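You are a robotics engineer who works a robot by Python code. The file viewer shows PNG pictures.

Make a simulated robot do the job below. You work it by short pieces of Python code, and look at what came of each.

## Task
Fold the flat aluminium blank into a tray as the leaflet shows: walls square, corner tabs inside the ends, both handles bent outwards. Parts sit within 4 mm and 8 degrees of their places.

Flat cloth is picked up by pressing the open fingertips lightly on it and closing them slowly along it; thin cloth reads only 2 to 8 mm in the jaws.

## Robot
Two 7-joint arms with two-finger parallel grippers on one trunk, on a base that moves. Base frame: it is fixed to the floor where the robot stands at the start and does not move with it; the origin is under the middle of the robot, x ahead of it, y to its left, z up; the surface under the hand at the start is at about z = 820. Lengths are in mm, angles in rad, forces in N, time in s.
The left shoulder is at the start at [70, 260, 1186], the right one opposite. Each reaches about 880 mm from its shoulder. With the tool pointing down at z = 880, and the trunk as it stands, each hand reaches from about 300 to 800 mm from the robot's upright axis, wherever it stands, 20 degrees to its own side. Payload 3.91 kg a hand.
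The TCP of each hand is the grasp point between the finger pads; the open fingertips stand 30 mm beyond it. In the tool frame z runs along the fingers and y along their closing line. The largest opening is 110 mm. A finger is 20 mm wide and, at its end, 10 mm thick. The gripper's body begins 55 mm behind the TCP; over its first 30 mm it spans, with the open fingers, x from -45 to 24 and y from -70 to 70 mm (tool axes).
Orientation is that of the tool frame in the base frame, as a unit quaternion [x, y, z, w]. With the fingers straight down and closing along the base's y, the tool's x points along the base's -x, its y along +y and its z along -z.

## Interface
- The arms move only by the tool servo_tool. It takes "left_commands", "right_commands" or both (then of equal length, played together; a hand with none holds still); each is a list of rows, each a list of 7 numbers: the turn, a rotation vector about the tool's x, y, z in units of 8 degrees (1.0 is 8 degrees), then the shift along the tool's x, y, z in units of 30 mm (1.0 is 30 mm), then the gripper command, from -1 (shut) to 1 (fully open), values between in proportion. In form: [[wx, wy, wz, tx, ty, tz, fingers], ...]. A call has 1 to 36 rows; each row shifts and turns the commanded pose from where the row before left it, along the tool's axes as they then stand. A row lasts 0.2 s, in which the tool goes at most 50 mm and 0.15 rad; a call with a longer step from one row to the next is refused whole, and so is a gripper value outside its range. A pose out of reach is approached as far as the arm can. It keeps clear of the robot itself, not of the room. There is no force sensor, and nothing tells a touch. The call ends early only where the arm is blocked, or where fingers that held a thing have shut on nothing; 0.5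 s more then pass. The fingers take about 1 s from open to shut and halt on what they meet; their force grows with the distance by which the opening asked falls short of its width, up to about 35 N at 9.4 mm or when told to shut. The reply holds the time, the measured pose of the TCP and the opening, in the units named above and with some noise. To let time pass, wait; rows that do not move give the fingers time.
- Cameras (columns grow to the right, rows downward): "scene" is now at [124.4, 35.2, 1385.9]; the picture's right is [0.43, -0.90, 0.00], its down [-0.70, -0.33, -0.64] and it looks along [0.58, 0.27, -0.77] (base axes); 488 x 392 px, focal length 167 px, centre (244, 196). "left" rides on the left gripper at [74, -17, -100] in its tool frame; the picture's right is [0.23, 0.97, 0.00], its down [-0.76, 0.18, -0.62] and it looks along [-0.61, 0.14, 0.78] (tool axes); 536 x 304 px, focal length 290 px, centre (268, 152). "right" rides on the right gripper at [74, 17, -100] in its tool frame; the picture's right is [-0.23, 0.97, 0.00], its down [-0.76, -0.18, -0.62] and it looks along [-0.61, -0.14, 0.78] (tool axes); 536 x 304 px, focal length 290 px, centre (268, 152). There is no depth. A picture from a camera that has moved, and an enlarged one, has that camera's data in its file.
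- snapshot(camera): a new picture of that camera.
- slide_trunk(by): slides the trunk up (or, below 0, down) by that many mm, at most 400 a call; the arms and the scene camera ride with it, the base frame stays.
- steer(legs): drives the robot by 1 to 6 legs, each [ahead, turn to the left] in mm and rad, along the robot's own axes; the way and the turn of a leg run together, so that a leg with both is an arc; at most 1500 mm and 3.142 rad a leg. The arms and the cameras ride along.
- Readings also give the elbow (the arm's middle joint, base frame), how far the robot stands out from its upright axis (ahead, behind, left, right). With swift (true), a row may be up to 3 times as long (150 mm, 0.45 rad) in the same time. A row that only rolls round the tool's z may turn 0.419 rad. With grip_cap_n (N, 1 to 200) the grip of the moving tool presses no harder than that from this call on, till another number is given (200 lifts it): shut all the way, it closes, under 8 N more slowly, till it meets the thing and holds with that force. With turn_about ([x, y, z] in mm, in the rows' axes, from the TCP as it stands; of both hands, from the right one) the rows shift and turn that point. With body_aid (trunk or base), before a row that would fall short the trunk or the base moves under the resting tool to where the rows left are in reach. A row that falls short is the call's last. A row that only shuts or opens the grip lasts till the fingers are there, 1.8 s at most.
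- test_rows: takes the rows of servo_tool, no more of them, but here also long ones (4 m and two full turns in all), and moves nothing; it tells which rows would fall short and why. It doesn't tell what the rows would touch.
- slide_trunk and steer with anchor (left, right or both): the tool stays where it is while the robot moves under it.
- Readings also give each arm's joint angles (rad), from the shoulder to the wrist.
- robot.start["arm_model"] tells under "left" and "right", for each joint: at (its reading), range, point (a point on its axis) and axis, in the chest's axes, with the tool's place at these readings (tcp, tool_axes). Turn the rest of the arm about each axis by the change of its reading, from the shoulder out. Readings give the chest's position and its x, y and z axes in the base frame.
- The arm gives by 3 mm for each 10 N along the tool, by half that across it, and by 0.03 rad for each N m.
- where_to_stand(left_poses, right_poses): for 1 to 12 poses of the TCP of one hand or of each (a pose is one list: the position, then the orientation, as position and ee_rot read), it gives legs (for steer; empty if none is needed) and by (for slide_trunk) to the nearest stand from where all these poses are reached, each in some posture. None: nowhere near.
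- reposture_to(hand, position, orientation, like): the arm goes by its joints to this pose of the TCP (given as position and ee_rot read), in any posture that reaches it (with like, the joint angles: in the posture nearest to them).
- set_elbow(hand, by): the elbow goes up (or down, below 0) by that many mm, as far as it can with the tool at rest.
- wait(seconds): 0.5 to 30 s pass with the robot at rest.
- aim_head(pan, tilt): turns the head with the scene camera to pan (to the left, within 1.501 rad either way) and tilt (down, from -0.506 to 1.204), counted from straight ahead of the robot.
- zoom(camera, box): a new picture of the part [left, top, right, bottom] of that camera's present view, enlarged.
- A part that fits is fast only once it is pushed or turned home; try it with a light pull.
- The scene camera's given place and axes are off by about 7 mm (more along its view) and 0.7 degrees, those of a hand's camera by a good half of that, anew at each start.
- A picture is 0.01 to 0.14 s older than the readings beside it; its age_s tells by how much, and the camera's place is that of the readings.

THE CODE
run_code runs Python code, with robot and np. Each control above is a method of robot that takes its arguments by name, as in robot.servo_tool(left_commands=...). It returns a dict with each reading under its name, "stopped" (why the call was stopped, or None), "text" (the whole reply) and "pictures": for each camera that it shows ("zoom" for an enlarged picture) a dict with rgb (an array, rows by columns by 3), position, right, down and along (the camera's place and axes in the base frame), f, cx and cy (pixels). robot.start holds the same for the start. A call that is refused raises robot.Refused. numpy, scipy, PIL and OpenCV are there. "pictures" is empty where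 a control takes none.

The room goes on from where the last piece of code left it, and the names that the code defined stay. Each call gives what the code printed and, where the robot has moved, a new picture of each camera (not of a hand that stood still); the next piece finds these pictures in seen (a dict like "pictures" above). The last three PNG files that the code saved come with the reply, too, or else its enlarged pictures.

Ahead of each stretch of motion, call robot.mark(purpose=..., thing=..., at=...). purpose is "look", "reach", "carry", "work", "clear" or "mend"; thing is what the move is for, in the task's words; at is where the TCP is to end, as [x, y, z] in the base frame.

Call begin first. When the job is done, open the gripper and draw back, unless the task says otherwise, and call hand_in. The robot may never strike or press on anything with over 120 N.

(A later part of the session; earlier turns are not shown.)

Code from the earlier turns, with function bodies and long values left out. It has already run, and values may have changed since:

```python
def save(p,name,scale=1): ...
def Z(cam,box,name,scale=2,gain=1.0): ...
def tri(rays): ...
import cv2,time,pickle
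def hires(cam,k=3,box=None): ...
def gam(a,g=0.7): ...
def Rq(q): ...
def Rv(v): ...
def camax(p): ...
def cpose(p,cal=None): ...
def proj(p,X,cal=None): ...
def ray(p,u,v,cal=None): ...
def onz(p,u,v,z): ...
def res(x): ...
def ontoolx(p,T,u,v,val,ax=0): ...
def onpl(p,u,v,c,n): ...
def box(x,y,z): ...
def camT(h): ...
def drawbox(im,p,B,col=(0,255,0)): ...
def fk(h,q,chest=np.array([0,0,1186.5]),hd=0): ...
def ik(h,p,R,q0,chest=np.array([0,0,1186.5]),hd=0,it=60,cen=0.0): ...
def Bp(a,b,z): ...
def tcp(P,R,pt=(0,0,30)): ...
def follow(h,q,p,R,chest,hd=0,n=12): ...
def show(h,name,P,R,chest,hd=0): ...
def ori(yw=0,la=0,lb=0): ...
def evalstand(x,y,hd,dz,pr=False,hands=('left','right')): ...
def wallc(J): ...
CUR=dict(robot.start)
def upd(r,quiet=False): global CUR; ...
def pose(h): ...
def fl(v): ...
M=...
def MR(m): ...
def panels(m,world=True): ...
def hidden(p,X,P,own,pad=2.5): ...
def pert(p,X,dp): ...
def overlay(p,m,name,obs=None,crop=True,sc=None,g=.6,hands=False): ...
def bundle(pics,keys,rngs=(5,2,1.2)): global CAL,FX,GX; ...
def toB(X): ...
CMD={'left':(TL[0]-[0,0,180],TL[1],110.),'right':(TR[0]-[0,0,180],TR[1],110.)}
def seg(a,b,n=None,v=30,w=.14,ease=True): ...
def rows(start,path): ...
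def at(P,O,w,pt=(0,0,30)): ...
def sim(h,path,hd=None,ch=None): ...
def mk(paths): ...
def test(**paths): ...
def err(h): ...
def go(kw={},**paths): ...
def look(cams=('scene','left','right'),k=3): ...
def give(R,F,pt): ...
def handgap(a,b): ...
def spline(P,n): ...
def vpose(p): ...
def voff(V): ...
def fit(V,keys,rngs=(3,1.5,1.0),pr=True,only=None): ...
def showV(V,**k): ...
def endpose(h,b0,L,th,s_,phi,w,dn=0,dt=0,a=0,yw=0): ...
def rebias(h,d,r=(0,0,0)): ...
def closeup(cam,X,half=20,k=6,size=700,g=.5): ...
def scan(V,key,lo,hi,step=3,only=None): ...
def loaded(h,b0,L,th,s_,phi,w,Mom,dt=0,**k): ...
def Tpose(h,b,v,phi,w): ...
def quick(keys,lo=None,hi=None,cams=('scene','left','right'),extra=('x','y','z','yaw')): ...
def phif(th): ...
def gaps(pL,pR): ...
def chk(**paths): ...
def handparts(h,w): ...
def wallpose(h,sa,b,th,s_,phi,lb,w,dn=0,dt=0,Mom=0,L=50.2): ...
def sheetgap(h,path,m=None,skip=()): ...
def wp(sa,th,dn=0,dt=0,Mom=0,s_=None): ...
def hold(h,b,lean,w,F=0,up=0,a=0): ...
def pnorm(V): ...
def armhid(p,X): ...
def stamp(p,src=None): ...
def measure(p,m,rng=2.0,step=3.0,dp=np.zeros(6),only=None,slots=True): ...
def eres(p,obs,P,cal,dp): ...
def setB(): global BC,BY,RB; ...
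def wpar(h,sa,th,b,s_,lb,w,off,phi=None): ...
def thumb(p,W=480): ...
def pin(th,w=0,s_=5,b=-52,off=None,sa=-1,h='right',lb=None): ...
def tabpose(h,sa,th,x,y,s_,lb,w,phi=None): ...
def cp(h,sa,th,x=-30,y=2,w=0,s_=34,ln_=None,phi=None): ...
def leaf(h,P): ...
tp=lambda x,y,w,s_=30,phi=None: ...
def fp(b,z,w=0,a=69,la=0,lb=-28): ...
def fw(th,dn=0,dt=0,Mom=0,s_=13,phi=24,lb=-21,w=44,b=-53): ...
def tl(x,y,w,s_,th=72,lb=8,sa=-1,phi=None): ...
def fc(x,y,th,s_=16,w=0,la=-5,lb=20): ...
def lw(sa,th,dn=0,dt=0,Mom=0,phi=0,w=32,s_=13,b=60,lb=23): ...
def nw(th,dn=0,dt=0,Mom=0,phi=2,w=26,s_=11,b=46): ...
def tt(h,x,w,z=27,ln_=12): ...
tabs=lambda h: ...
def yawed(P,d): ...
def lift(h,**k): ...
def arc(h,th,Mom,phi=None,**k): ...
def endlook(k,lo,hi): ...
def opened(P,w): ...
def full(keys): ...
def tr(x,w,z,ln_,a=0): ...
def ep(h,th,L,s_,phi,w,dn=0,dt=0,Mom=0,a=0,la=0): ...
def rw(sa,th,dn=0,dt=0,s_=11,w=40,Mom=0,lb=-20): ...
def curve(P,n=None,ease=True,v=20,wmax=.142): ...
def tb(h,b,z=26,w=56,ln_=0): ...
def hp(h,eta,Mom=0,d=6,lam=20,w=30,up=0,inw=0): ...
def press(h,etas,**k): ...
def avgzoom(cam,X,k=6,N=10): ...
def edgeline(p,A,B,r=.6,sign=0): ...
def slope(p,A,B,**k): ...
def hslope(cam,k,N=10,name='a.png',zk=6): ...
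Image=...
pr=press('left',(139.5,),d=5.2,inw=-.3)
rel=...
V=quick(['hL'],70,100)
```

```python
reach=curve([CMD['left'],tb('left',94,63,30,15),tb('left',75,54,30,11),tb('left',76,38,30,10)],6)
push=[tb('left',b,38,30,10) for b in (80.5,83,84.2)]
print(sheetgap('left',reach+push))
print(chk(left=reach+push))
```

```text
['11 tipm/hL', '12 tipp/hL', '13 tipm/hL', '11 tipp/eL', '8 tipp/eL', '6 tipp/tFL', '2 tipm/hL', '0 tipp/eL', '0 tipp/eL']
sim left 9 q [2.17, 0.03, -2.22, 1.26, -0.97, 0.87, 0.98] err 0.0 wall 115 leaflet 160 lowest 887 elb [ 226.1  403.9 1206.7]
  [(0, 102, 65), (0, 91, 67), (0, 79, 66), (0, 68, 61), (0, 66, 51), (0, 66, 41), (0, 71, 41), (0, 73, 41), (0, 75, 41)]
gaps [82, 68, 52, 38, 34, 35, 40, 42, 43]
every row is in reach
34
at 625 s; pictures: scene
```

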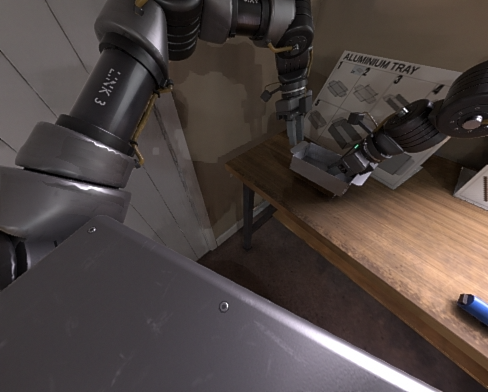

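```python
push=[tb('left',b,38,30,10) for b in (80.5,83,84.0)]
robot.mark(purpose='reach',thing='left end wall',at=reach[-1][0].tolist())
go(left=reach)
robot.mark(purpose='work',thing='left end wall',at=push[-1][0].tolist())
go(left=push)
M['eL']=89.5
V=quick(['eL','hL'])
showV(V[:2])
hslope('scene','L',name='c.png')
```

```text
left [495.6, 324.1, 918.6] w 28.9 q [2.18, 0.012, -2.234, 1.265, -0.925, 0.878, 1.021] elb [227.7, 399.0, 1208.6]
right [509.9, 229.8, 881.8] w 49.9 q [1.962, 0.407, -1.84, 1.778, -0.843, 0.213, -1.286] elb [539.1, -139.8, 1137.7]
t 626.3 [-1.9, 0.9, 0.494] [-1.8, -0.5, 1007.4] [658.0, 284.0, 330.0, 451.0]
 off left [-0.8 -0.  -0.8] [-0.3 -0.1  0.1]
 off right [ 0.4  0.6 11. ] [ 0.9 -0.2 -0.1]
left [496.4, 331.0, 918.6] w 28.9 q [2.18, 0.021, -2.246, 1.258, -0.925, 0.885, 1.004] elb [228.1, 399.2, 1206.2]
right [509.9, 229.8, 881.8] w 49.9 q [1.962, 0.407, -1.84, 1.777, -0.843, 0.213, -1.286] elb [539.1, -139.8, 1137.7]
t 627.2 [-1.9, 0.9, 0.494] [-1.8, -0.7, 1007.4] [661.0, 284.0, 331.0, 451.0]
 off left [ 1.  -1.3 -0.8] [-0.3 -0.   0.1]
 off right [ 0.4  0.6 11. ] [ 0.9 -0.2 -0.1]
fit 24.2 500 {'x': (506.7, 0.3), 'y': (253.6, 0.3), 'z': (847.8, 0.3), 'yaw': (8.4, 0.1), 'eL': (88.5, 0.2), 'hL': (84.2, 0.7)}
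 seen off left [ 0.9 -0.2 -1. ] [-0.07, 0.12, 0.11]
 seen off right [ 1.4  0.2 11.2] [0.84, -0.21, -0.1]
scene L far 0.75 {'rise': -0.7, 'sens': 0.97, 'px': 23, 'off': 1.1, 'str': 0.24}
scene L far -0.75 {'rise': 11.6, 'sens': 0.97, 'px': 23, 'off': 0.8, 'str': 0.2}
scene L near 0.75 {'rise': -1.0, 'sens': 0.91, 'px': 24, 'off': -2.0, 'str': 2.22}
scene L near -0.75 {'rise': 4.3, 'sens': 0.91, 'px': 24, 'off': -0.2, 'str': 3.75}
at 627 s; pictures: scene, left, a.png, b.png, c.png
```

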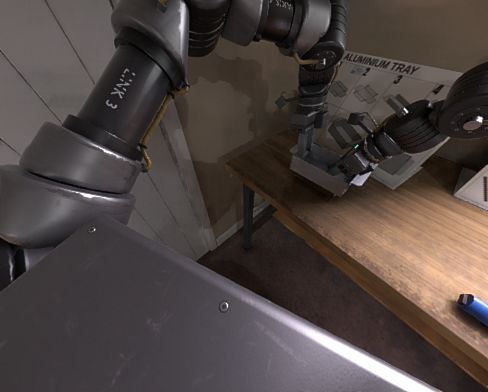

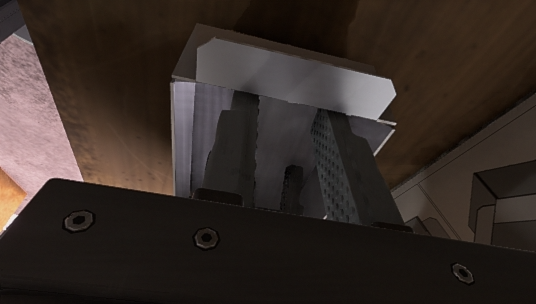

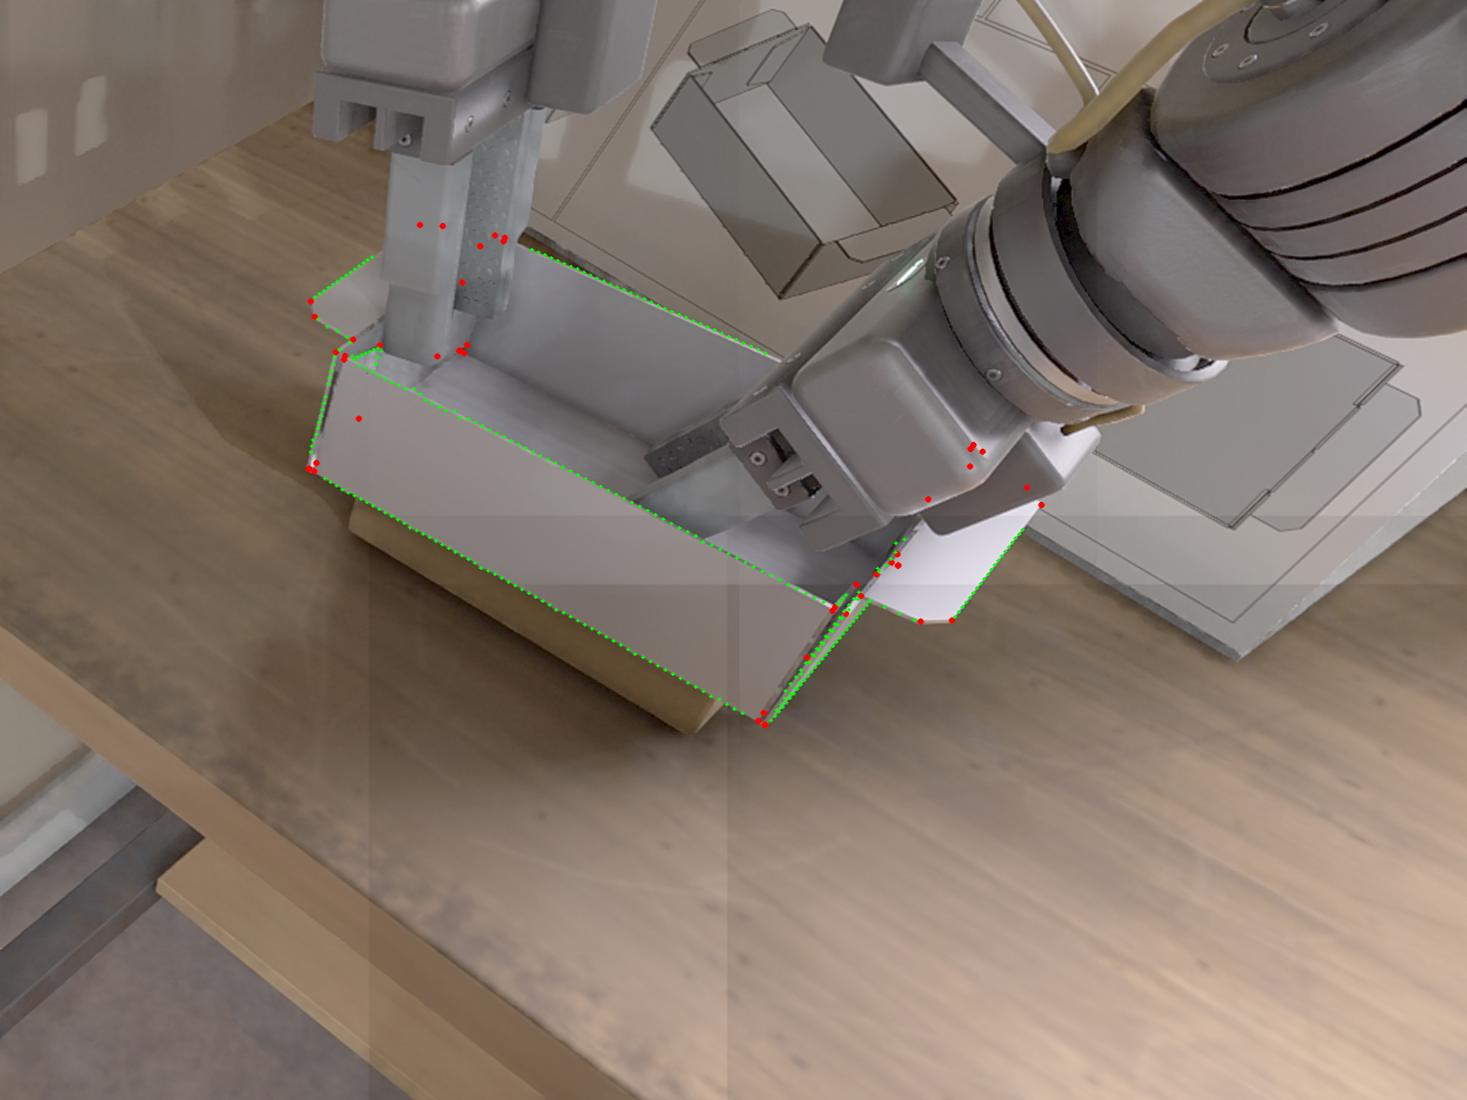

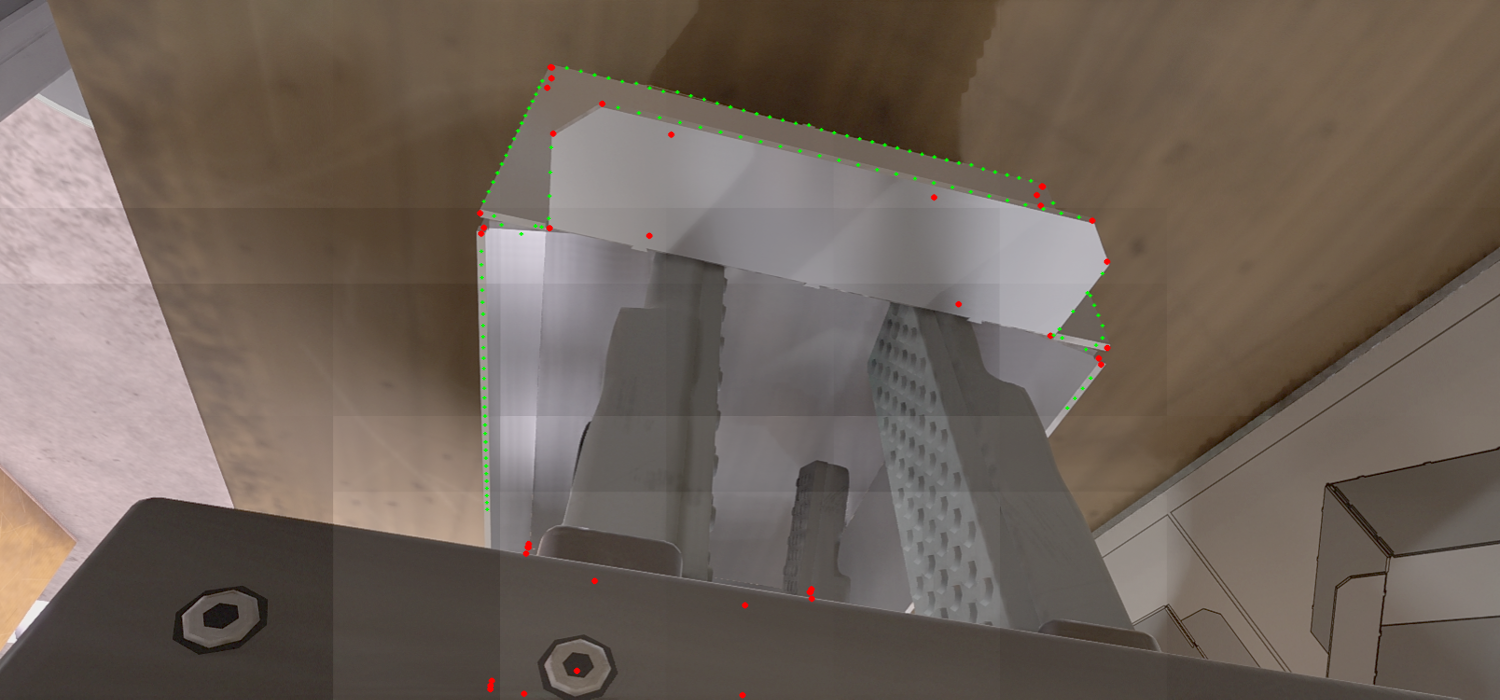

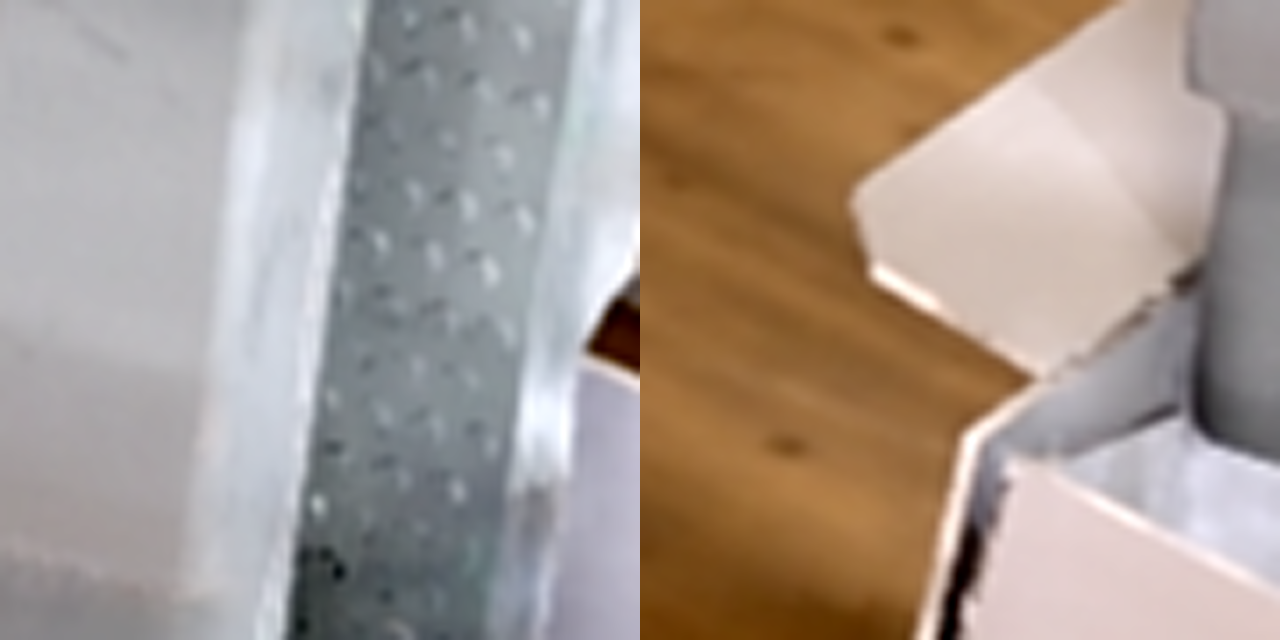

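```python
V=quick(['wN','wF','eL','eR','hL','hR'])
hslope('scene','R',name='c.png')
print({k:robot.start[k] for k in robot.start if 'position' in k or 'rot' in k})
```

```text
fit 26.3 506 {'x': (506.9, 0.4), 'y': (253.5, 0.3), 'z': (847.6, 0.4), 'yaw': (8.4, 0.1), 'wN': (89.8, 0.2), 'wF': (88.4, 0.3), 'eL': (88.3, 0.2), 'eR': (88.9, 0.2), 'hL': (83.6, 0.8), 'hR': (86.1, 2.4)}
 seen off left [ 1.2 -0.1 -1.1] [-0.08, 0.12, 0.11]
 seen off right [ 1.8  0.2 11.2] [0.84, -0.21, -0.11]
scene R far 0.75 {'rise': -0.9, 'sens': 0.81, 'px': 33, 'off': 0.9, 'str': 0.24}
scene R far -0.75 {'rise': -0.4, 'sens': 0.81, 'px': 32, 'off': -2.0, 'str': 0.24}
scene R near 0.75 {'rise': 4.3, 'sens': 0.75, 'px': 35, 'off': 0.5, 'str': 6.23}
scene R near -0.75 {'rise': 4.8, 'sens': 0.75, 'px': 35, 'off': -2.0, 'str': 4.51}
{'left_position': [554.2, 260.8, 1141.3], 'left_ee_rot': [0.0, 1.0, 0.0, 0.0], 'right_position': [456.6, -16.2, 1141.8], 'right_ee_rot': [0.0, 1.0, -0.001, 0.0], 'chest position': [-0.3, 0.5, 1186.5]}
at 627 s; pictures: c.png
```

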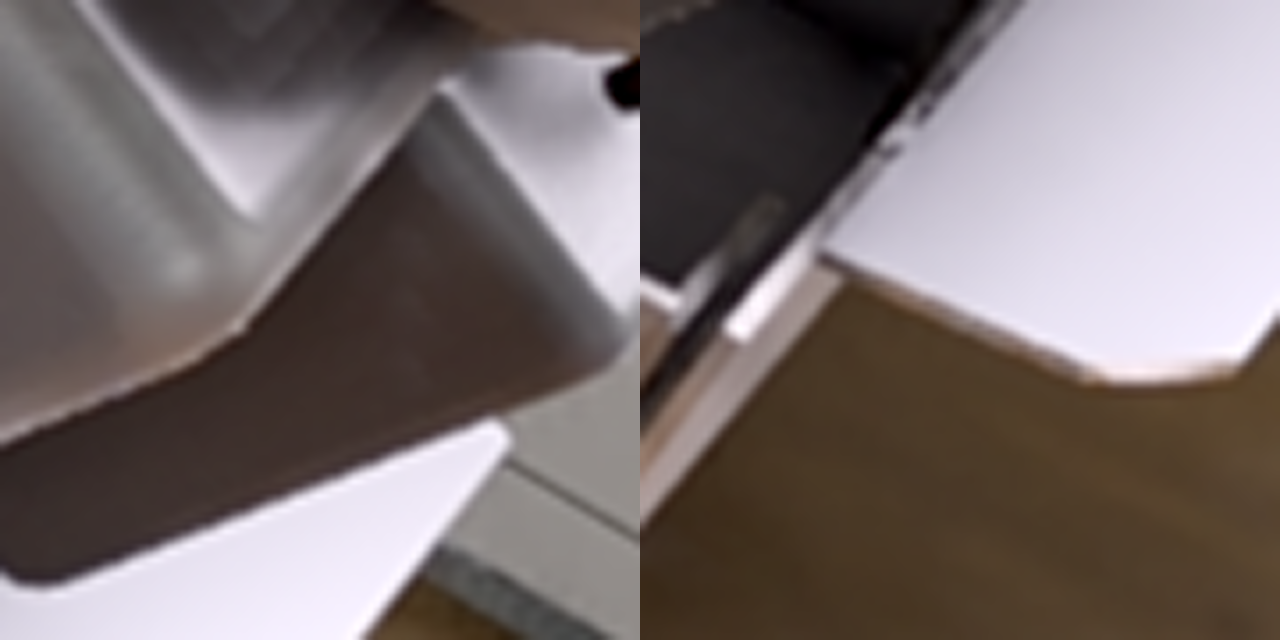

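```python
L=[tb('left',80.5,39,30,10)]+curve([tb('left',80.5,39,30,10),tb('left',79,56,34,10),tb('left',84,95,75,10),at((-25,88,155),(-90,0,10),110)],10)
R0_=[hold('right',-18,-30,50,20,a=-1),hold('right',-18,-30,50,0,up=1,a=-1)]
Rr=R0_+curve([R0_[-1],hold('right',-22,-30,50,0,up=25,a=-1),hold('right',-36,-29,54,0,up=66,a=-1),at((-10,-70,115),(-90,0,-27),90),at((-25,-105,155),(-90,0,-25),110)],9)
print(len(L),len(Rr))
n=max(len(L),len(Rr))
L=[tb('left',80.5,39,30,10)]+curve([tb('left',80.5,39,30,10),tb('left',79,56,34,10),tb('left',84,95,75,10),at((-25,88,155),(-90,0,10),110)],n-1)
print(sheetgap('left',L)); print(sheetgap('right',Rr))
print([round(float(p[2])) for p in L],[round(float(p[2])) for p in Rr])
chk(left=L,right=Rr)
```

```text
11 13
['2 tipm/tNL', '7 tipm/hL', '10 tipp/eL', '19 tipm/hL', '29 tipm/eL', '39 tipp/eL', '50 tipp/wF', '62 tipm/wN', '72 tipp/hL', '81 tipp/hL', '89 tipp/hL', '96 tipp/hL', '102 tipp/hL']
['0 tipp/base', '3 tipm/base', '9 finm/wN', '11 finm/wN', '14 tipm/wN', '19 tipm/wN', '30 tipm/wN', '42 tipm/wN', '55 tipm/wN', '68 tipp/hR', '80 tipp/hR', '90 tipp/hR', '100 tipp/hR']
[30, 31, 34, 41, 54, 68, 78, 87, 94, 100, 105, 108, 110] [50, 50, 50, 50, 51, 53, 60, 73, 86, 94, 101, 106, 110]
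sim left 13 q [2.39, 0.01, -2.32, 1.2, -1.0, 1.14, 0.91] err 0.0 wall 156 leaflet 161 lowest 888 elb [ 184.6  375.3 1271.1]
  [(0, 71, 42), (0, 70, 50), (0, 69, 59), (0, 70, 69), (0, 71, 80), (0, 73, 91), (0, 75, 102), (-2, 77, 113), (-6, 79, 124), (-11, 82, 133), (-16, 84, 142), (-21, 86, 149), (-25, 88, 155)]
sim right 13 q [2.3, 0.54, -1.78, 1.83, -1.08, 0.58, -1.27] err 0.0 wall 481 leaflet 113 lowest 844 elb [ 489.3 -222.7 1230.4]
  [(-1, -10, 1), (-1, -10, 8), (-1, -12, 21), (-1, -15, 35), (-1, -20, 52), (-1, -26, 68), (-2, -36, 84), (-5, -50, 97), (-9, -64, 109), (-12, -77, 122), (-16, -88, 135), (-21, -97, 146), (-25, -105, 155)]
gaps [38, 38, 39, 44, 50, 58, 69, 83, 97, 111, 122, 133, 141]
every row is in reach
at 627 s; pictures: scene
```

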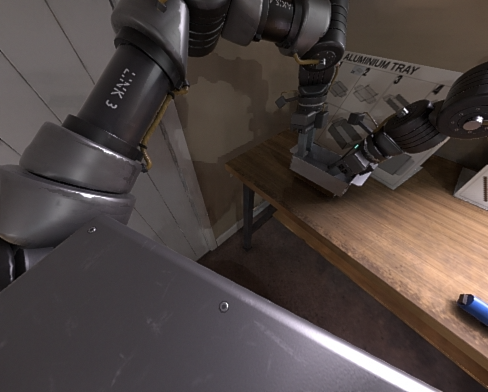

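```python
robot.mark(purpose='clear',thing='tray',at=L[-1][0].tolist())
go(left=L,right=Rr)
V=quick(['wN','wF','eL','eR','hL','hR','tFL','tNL','tFR','tNR'])
showV(V)
```

```text
left [469.2, 339.4, 1033.3] w 107.4 q [2.393, 0.005, -2.307, 1.192, -1.025, 1.138, 0.895] elb [187.6, 374.4, 1269.1]
right [499.4, 133.8, 1030.2] w 110.2 q [2.306, 0.545, -1.768, 1.841, -1.086, 0.579, -1.258] elb [491.8, -221.9, 1228.9]
t 631.1 [-1.9, 0.9, 0.494] [-0.3, 0.0, 1007.3] [647.0, 284.0, 330.0, 499.0]
 off left [ 0.4 -2.6  0.1] [-0.1  0.1  0.2]
 off right [-0.2  0.5 -0.6] [-0.   0.1 -0.3]
fit 59.9 839 {'x': (506.4, 0.4), 'y': (253.5, 0.3), 'z': (848.0, 0.4), 'yaw': (8.4, 0.1), 'wN': (89.8, 0.1), 'wF': (88.8, 0.2), 'eL': (88.8, 0.2), 'eR': (88.5, 0.2), 'hL': (84.3, 0.7), 'hR': (84.1, 0.6), 'tFL': (89.7, 0.6), 'tNL': (90.0, 0.9), 'tFR': (91.5, 0.4), 'tNR': (89.8, 0.4)}
 seen off left [ 0.3 -1.5 -0.4] [0.03, 0.18, 0.16]
 seen off right [ 0.1  0.6 -0.1] [-0.03, 0.05, -0.36]
at 631 s; pictures: scene, right, left, a.png, b.png, c.png
```

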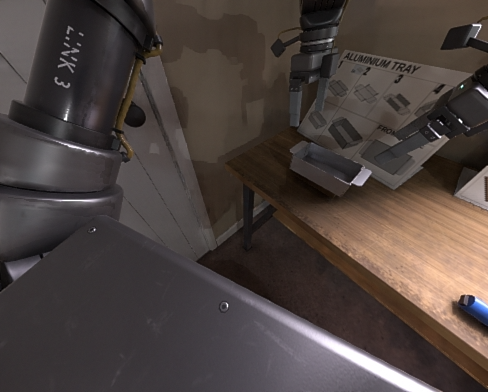

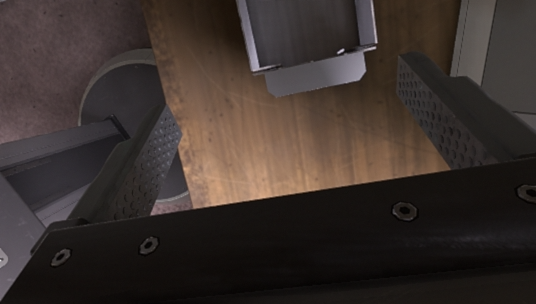

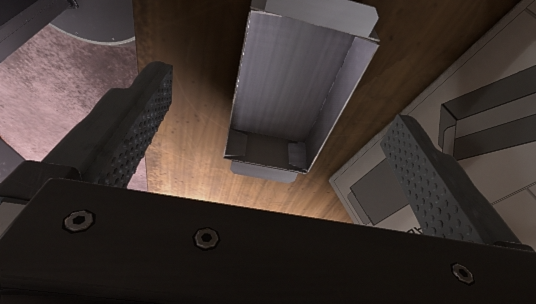

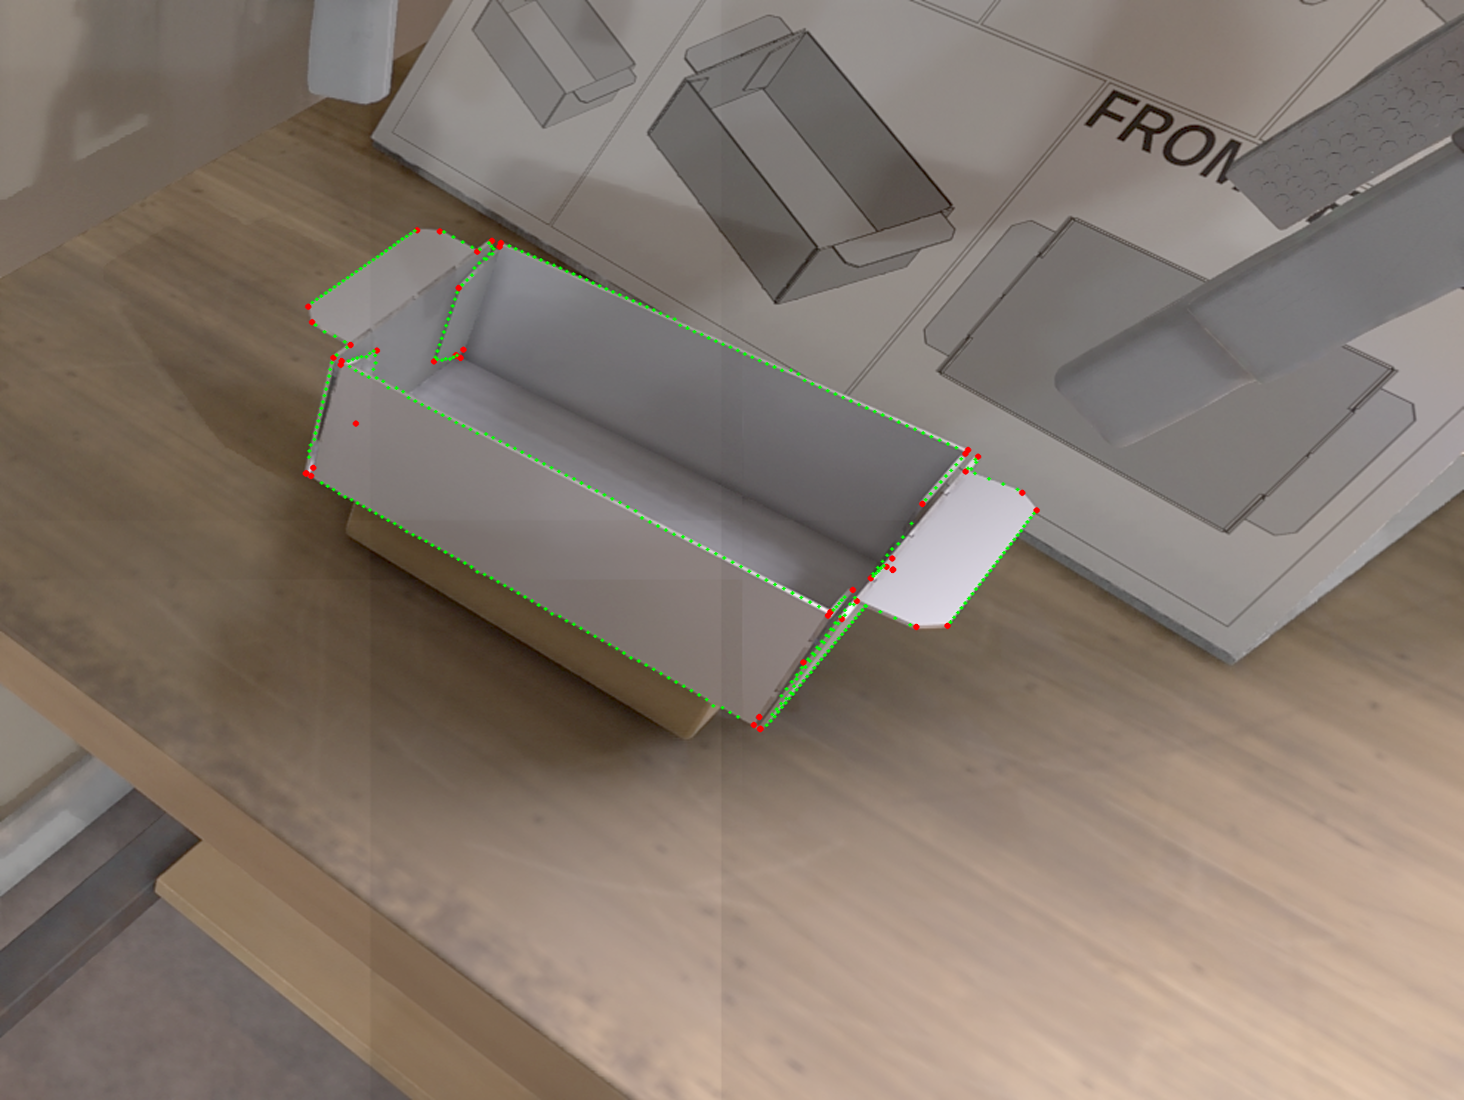

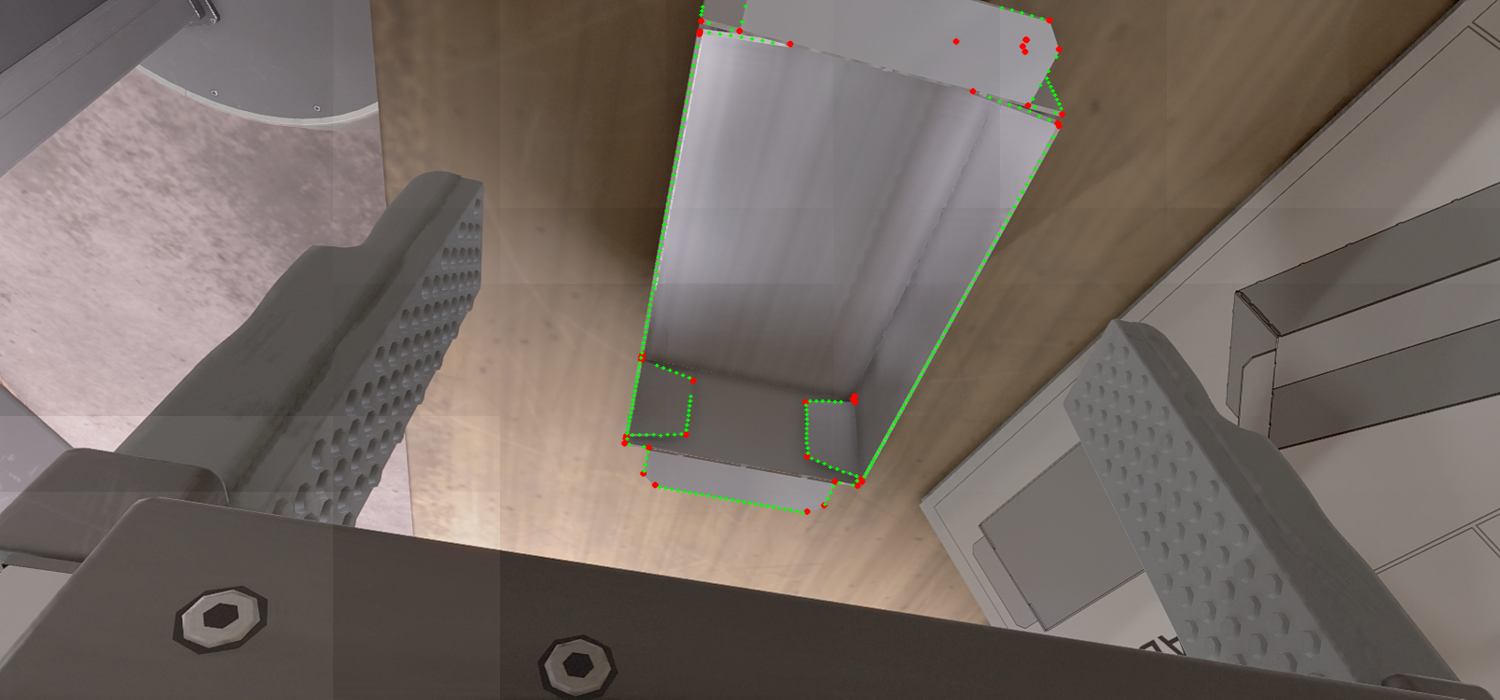

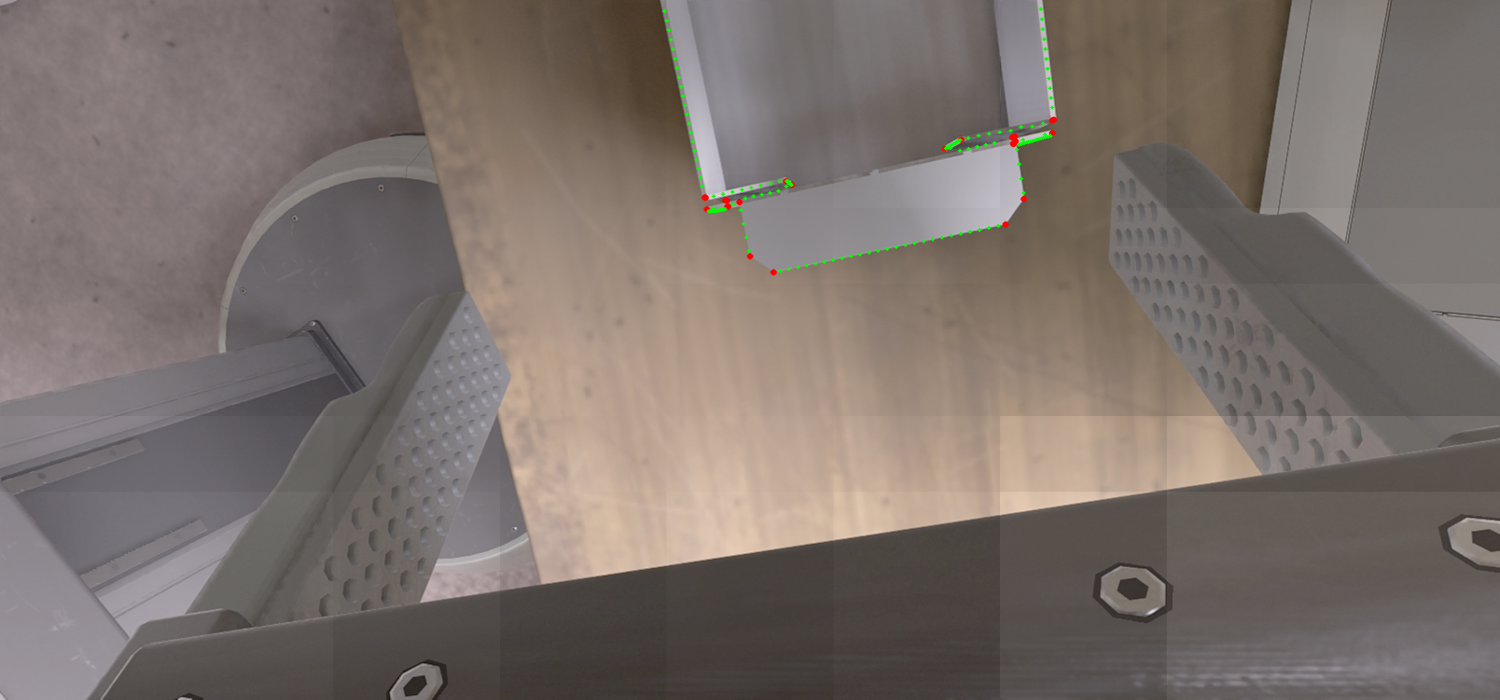

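```python
upd(robot.wait(seconds=8),True)
K=['wN','wF','eL','eR','hL','hR','tFL','tNL','tFR','tNR']
V=quick(K)
P=panels(M); Q=panels(dict(M,**{k:90 for k in K}))
nrm=lambda X: (lambda n:n/np.linalg.norm(n))(np.cross(X[1]-X[0],X[-1]-X[0]))
for k in K: print(k,'max corner off %.1f mm, tilt %.1f deg'%(np.linalg.norm(P[k]-Q[k],axis=1).max(),np.degrees(np.arccos(np.clip(nrm(P[k])@nrm(Q[k]),-1,1)))))
hslope('scene','L',name='c.png'); hslope('scene','R',name='c.png')
q=hires('scene',6,[285,40,470,205]); Image.fromarray(gam(q['rgb'],.6)).save('a.png')
q=hires('scene',6,[322,110,368,156]); a=gam(q['rgb'],.6); Image.fromarray(cv2.resize(a,None,fx=4,fy=4,interpolation=cv2.INTER_CUBIC)).save('b.png')
print(CUR['left_gripper_width'],CUR['right_gripper_width'])
```

```text
fit 60.5 840 {'x': (506.4, 0.4), 'y': (253.5, 0.3), 'z': (848.0, 0.4), 'yaw': (8.4, 0.1), 'wN': (89.8, 0.1), 'wF': (88.8, 0.2), 'eL': (88.8, 0.2), 'eR': (88.5, 0.2), 'hL': (84.3, 0.7), 'hR': (84.0, 0.6), 'tFL': (89.7, 0.6), 'tNL': (90.0, 0.8), 'tFR': (91.5, 0.4), 'tNR': (89.8, 0.4)}
 seen off left [ 0.6 -1.3 -0.7] [0.02, 0.21, 0.16]
 seen off right [ 0.4  0.8 -0.3] [-0.04, 0.07, -0.35]
wN max corner off 0.1 mm, tilt 0.2 deg
wF max corner off 1.1 mm, tilt 1.2 deg
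eL max corner off 1.1 mm, tilt 1.2 deg
eR max corner off 1.3 mm, tilt 1.5 deg
hL max corner off 2.0 mm, tilt 4.4 deg
hR max corner off 2.1 mm, tilt 4.5 deg
tFL max corner off 1.0 mm, tilt 0.3 deg
tNL max corner off 0.1 mm, tilt 0.0 deg
tFR max corner off 1.2 mm, tilt 1.5 deg
tNR max corner off 0.2 mm, tilt 0.2 deg
scene L far 0.75 {'rise': 4.4, 'sens': 0.97, 'px': 23, 'off': -0.6, 'str': 5.28}
scene L far -0.75 {'rise': 4.4, 'sens': 0.97, 'px': 23, 'off': 1.9, 'str': 5.3}
scene L near 0.75 {'rise': -2.6, 'sens': 0.91, 'px': 24, 'off': -2.0, 'str': 2.27}
scene L near -0.75 {'rise': 4.4, 'sens': 0.91, 'px': 24, 'off': -0.4, 'str': 3.5}
scene R far 0.75 {'rise': 4.5, 'sens': 0.81, 'px': 33, 'off': 1.1, 'str': 4.45}
scene R far -0.75 {'rise': 4.5, 'sens': 0.81, 'px': 33, 'off': -1.9, 'str': 4.44}
scene R near 0.75 {'rise': 4.0, 'sens': 0.75, 'px': 35, 'off': 1.1, 'str': 6.66}
scene R near -0.75 {'rise': 4.5, 'sens': 0.75, 'px': 35, 'off': -1.9, 'str': 6.64}
107.4 110.2
at 639 s; pictures: scene, c.png, a.png, b.png
```

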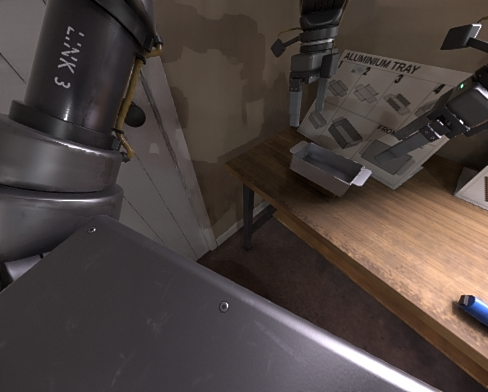

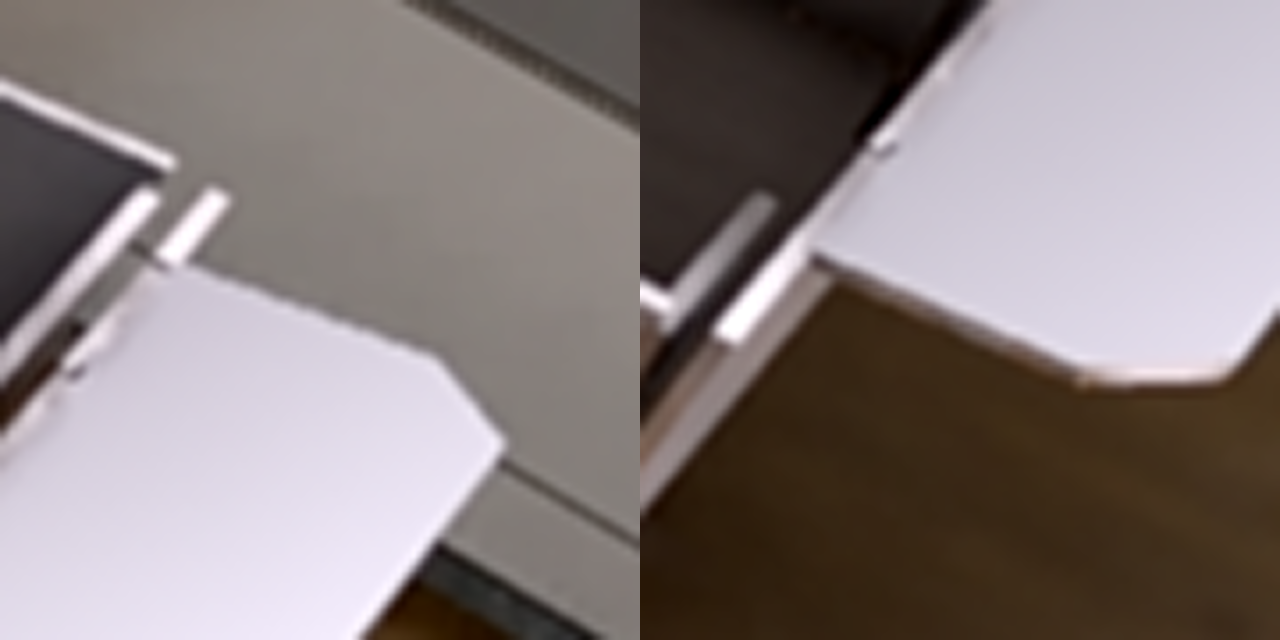

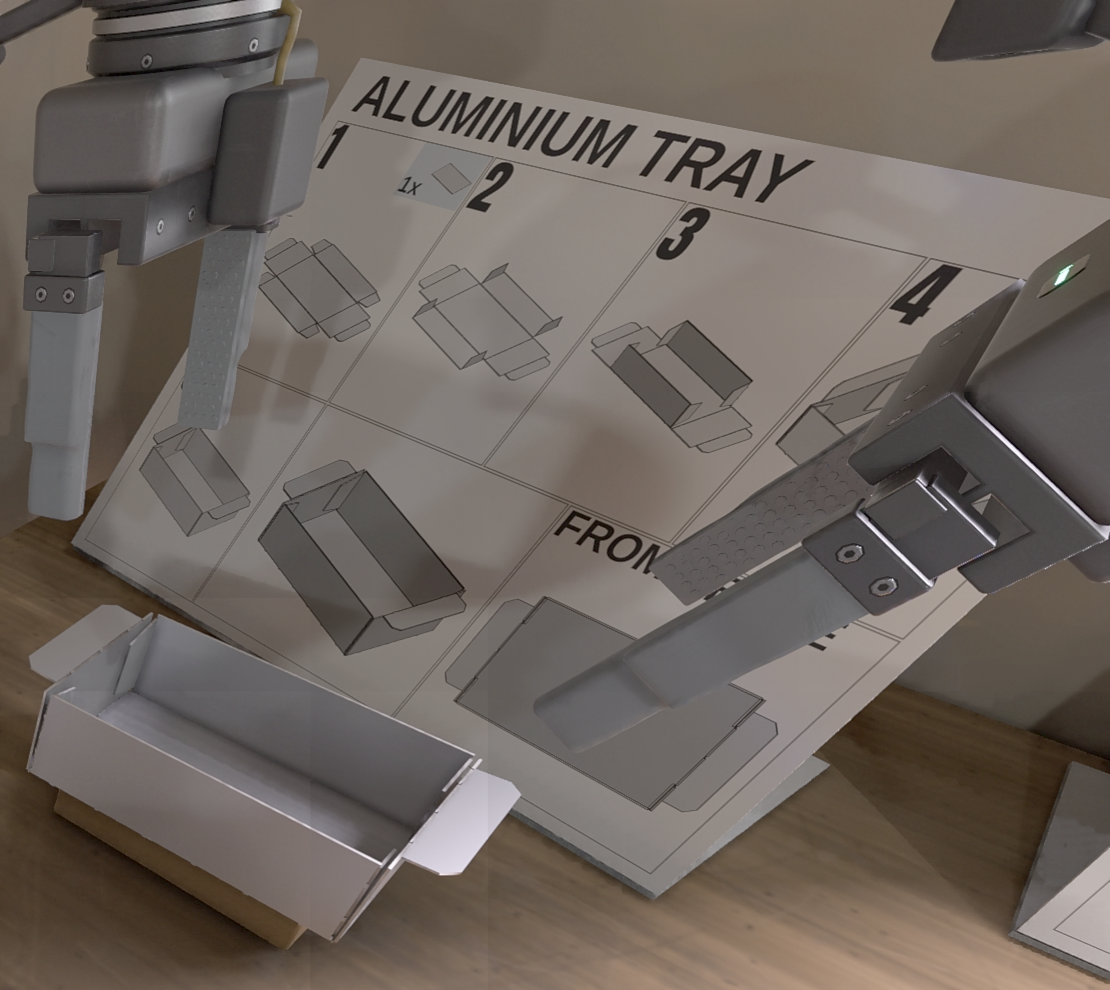

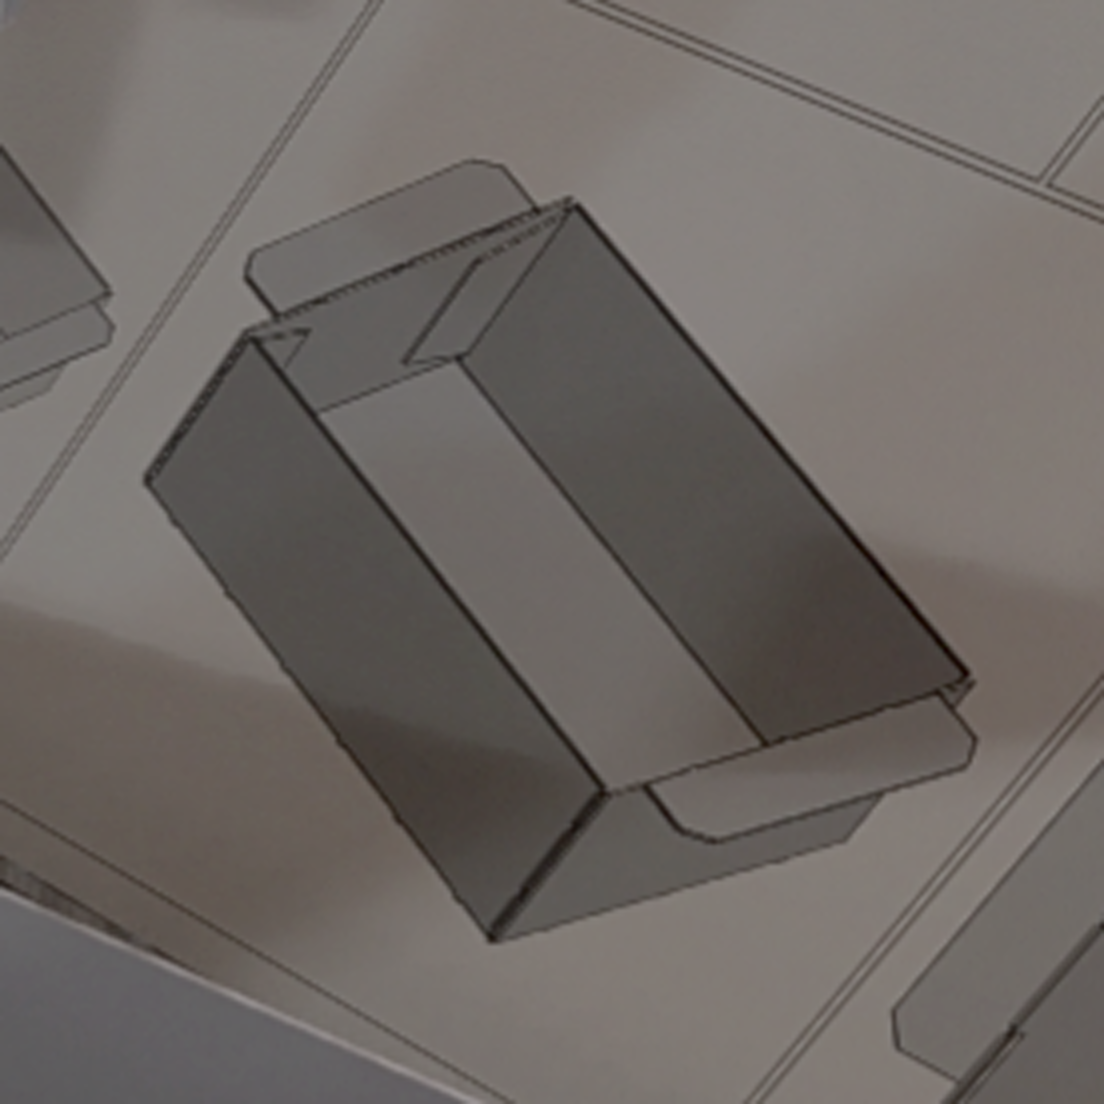

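Request:
hand_in()

```text
Handed in.
```

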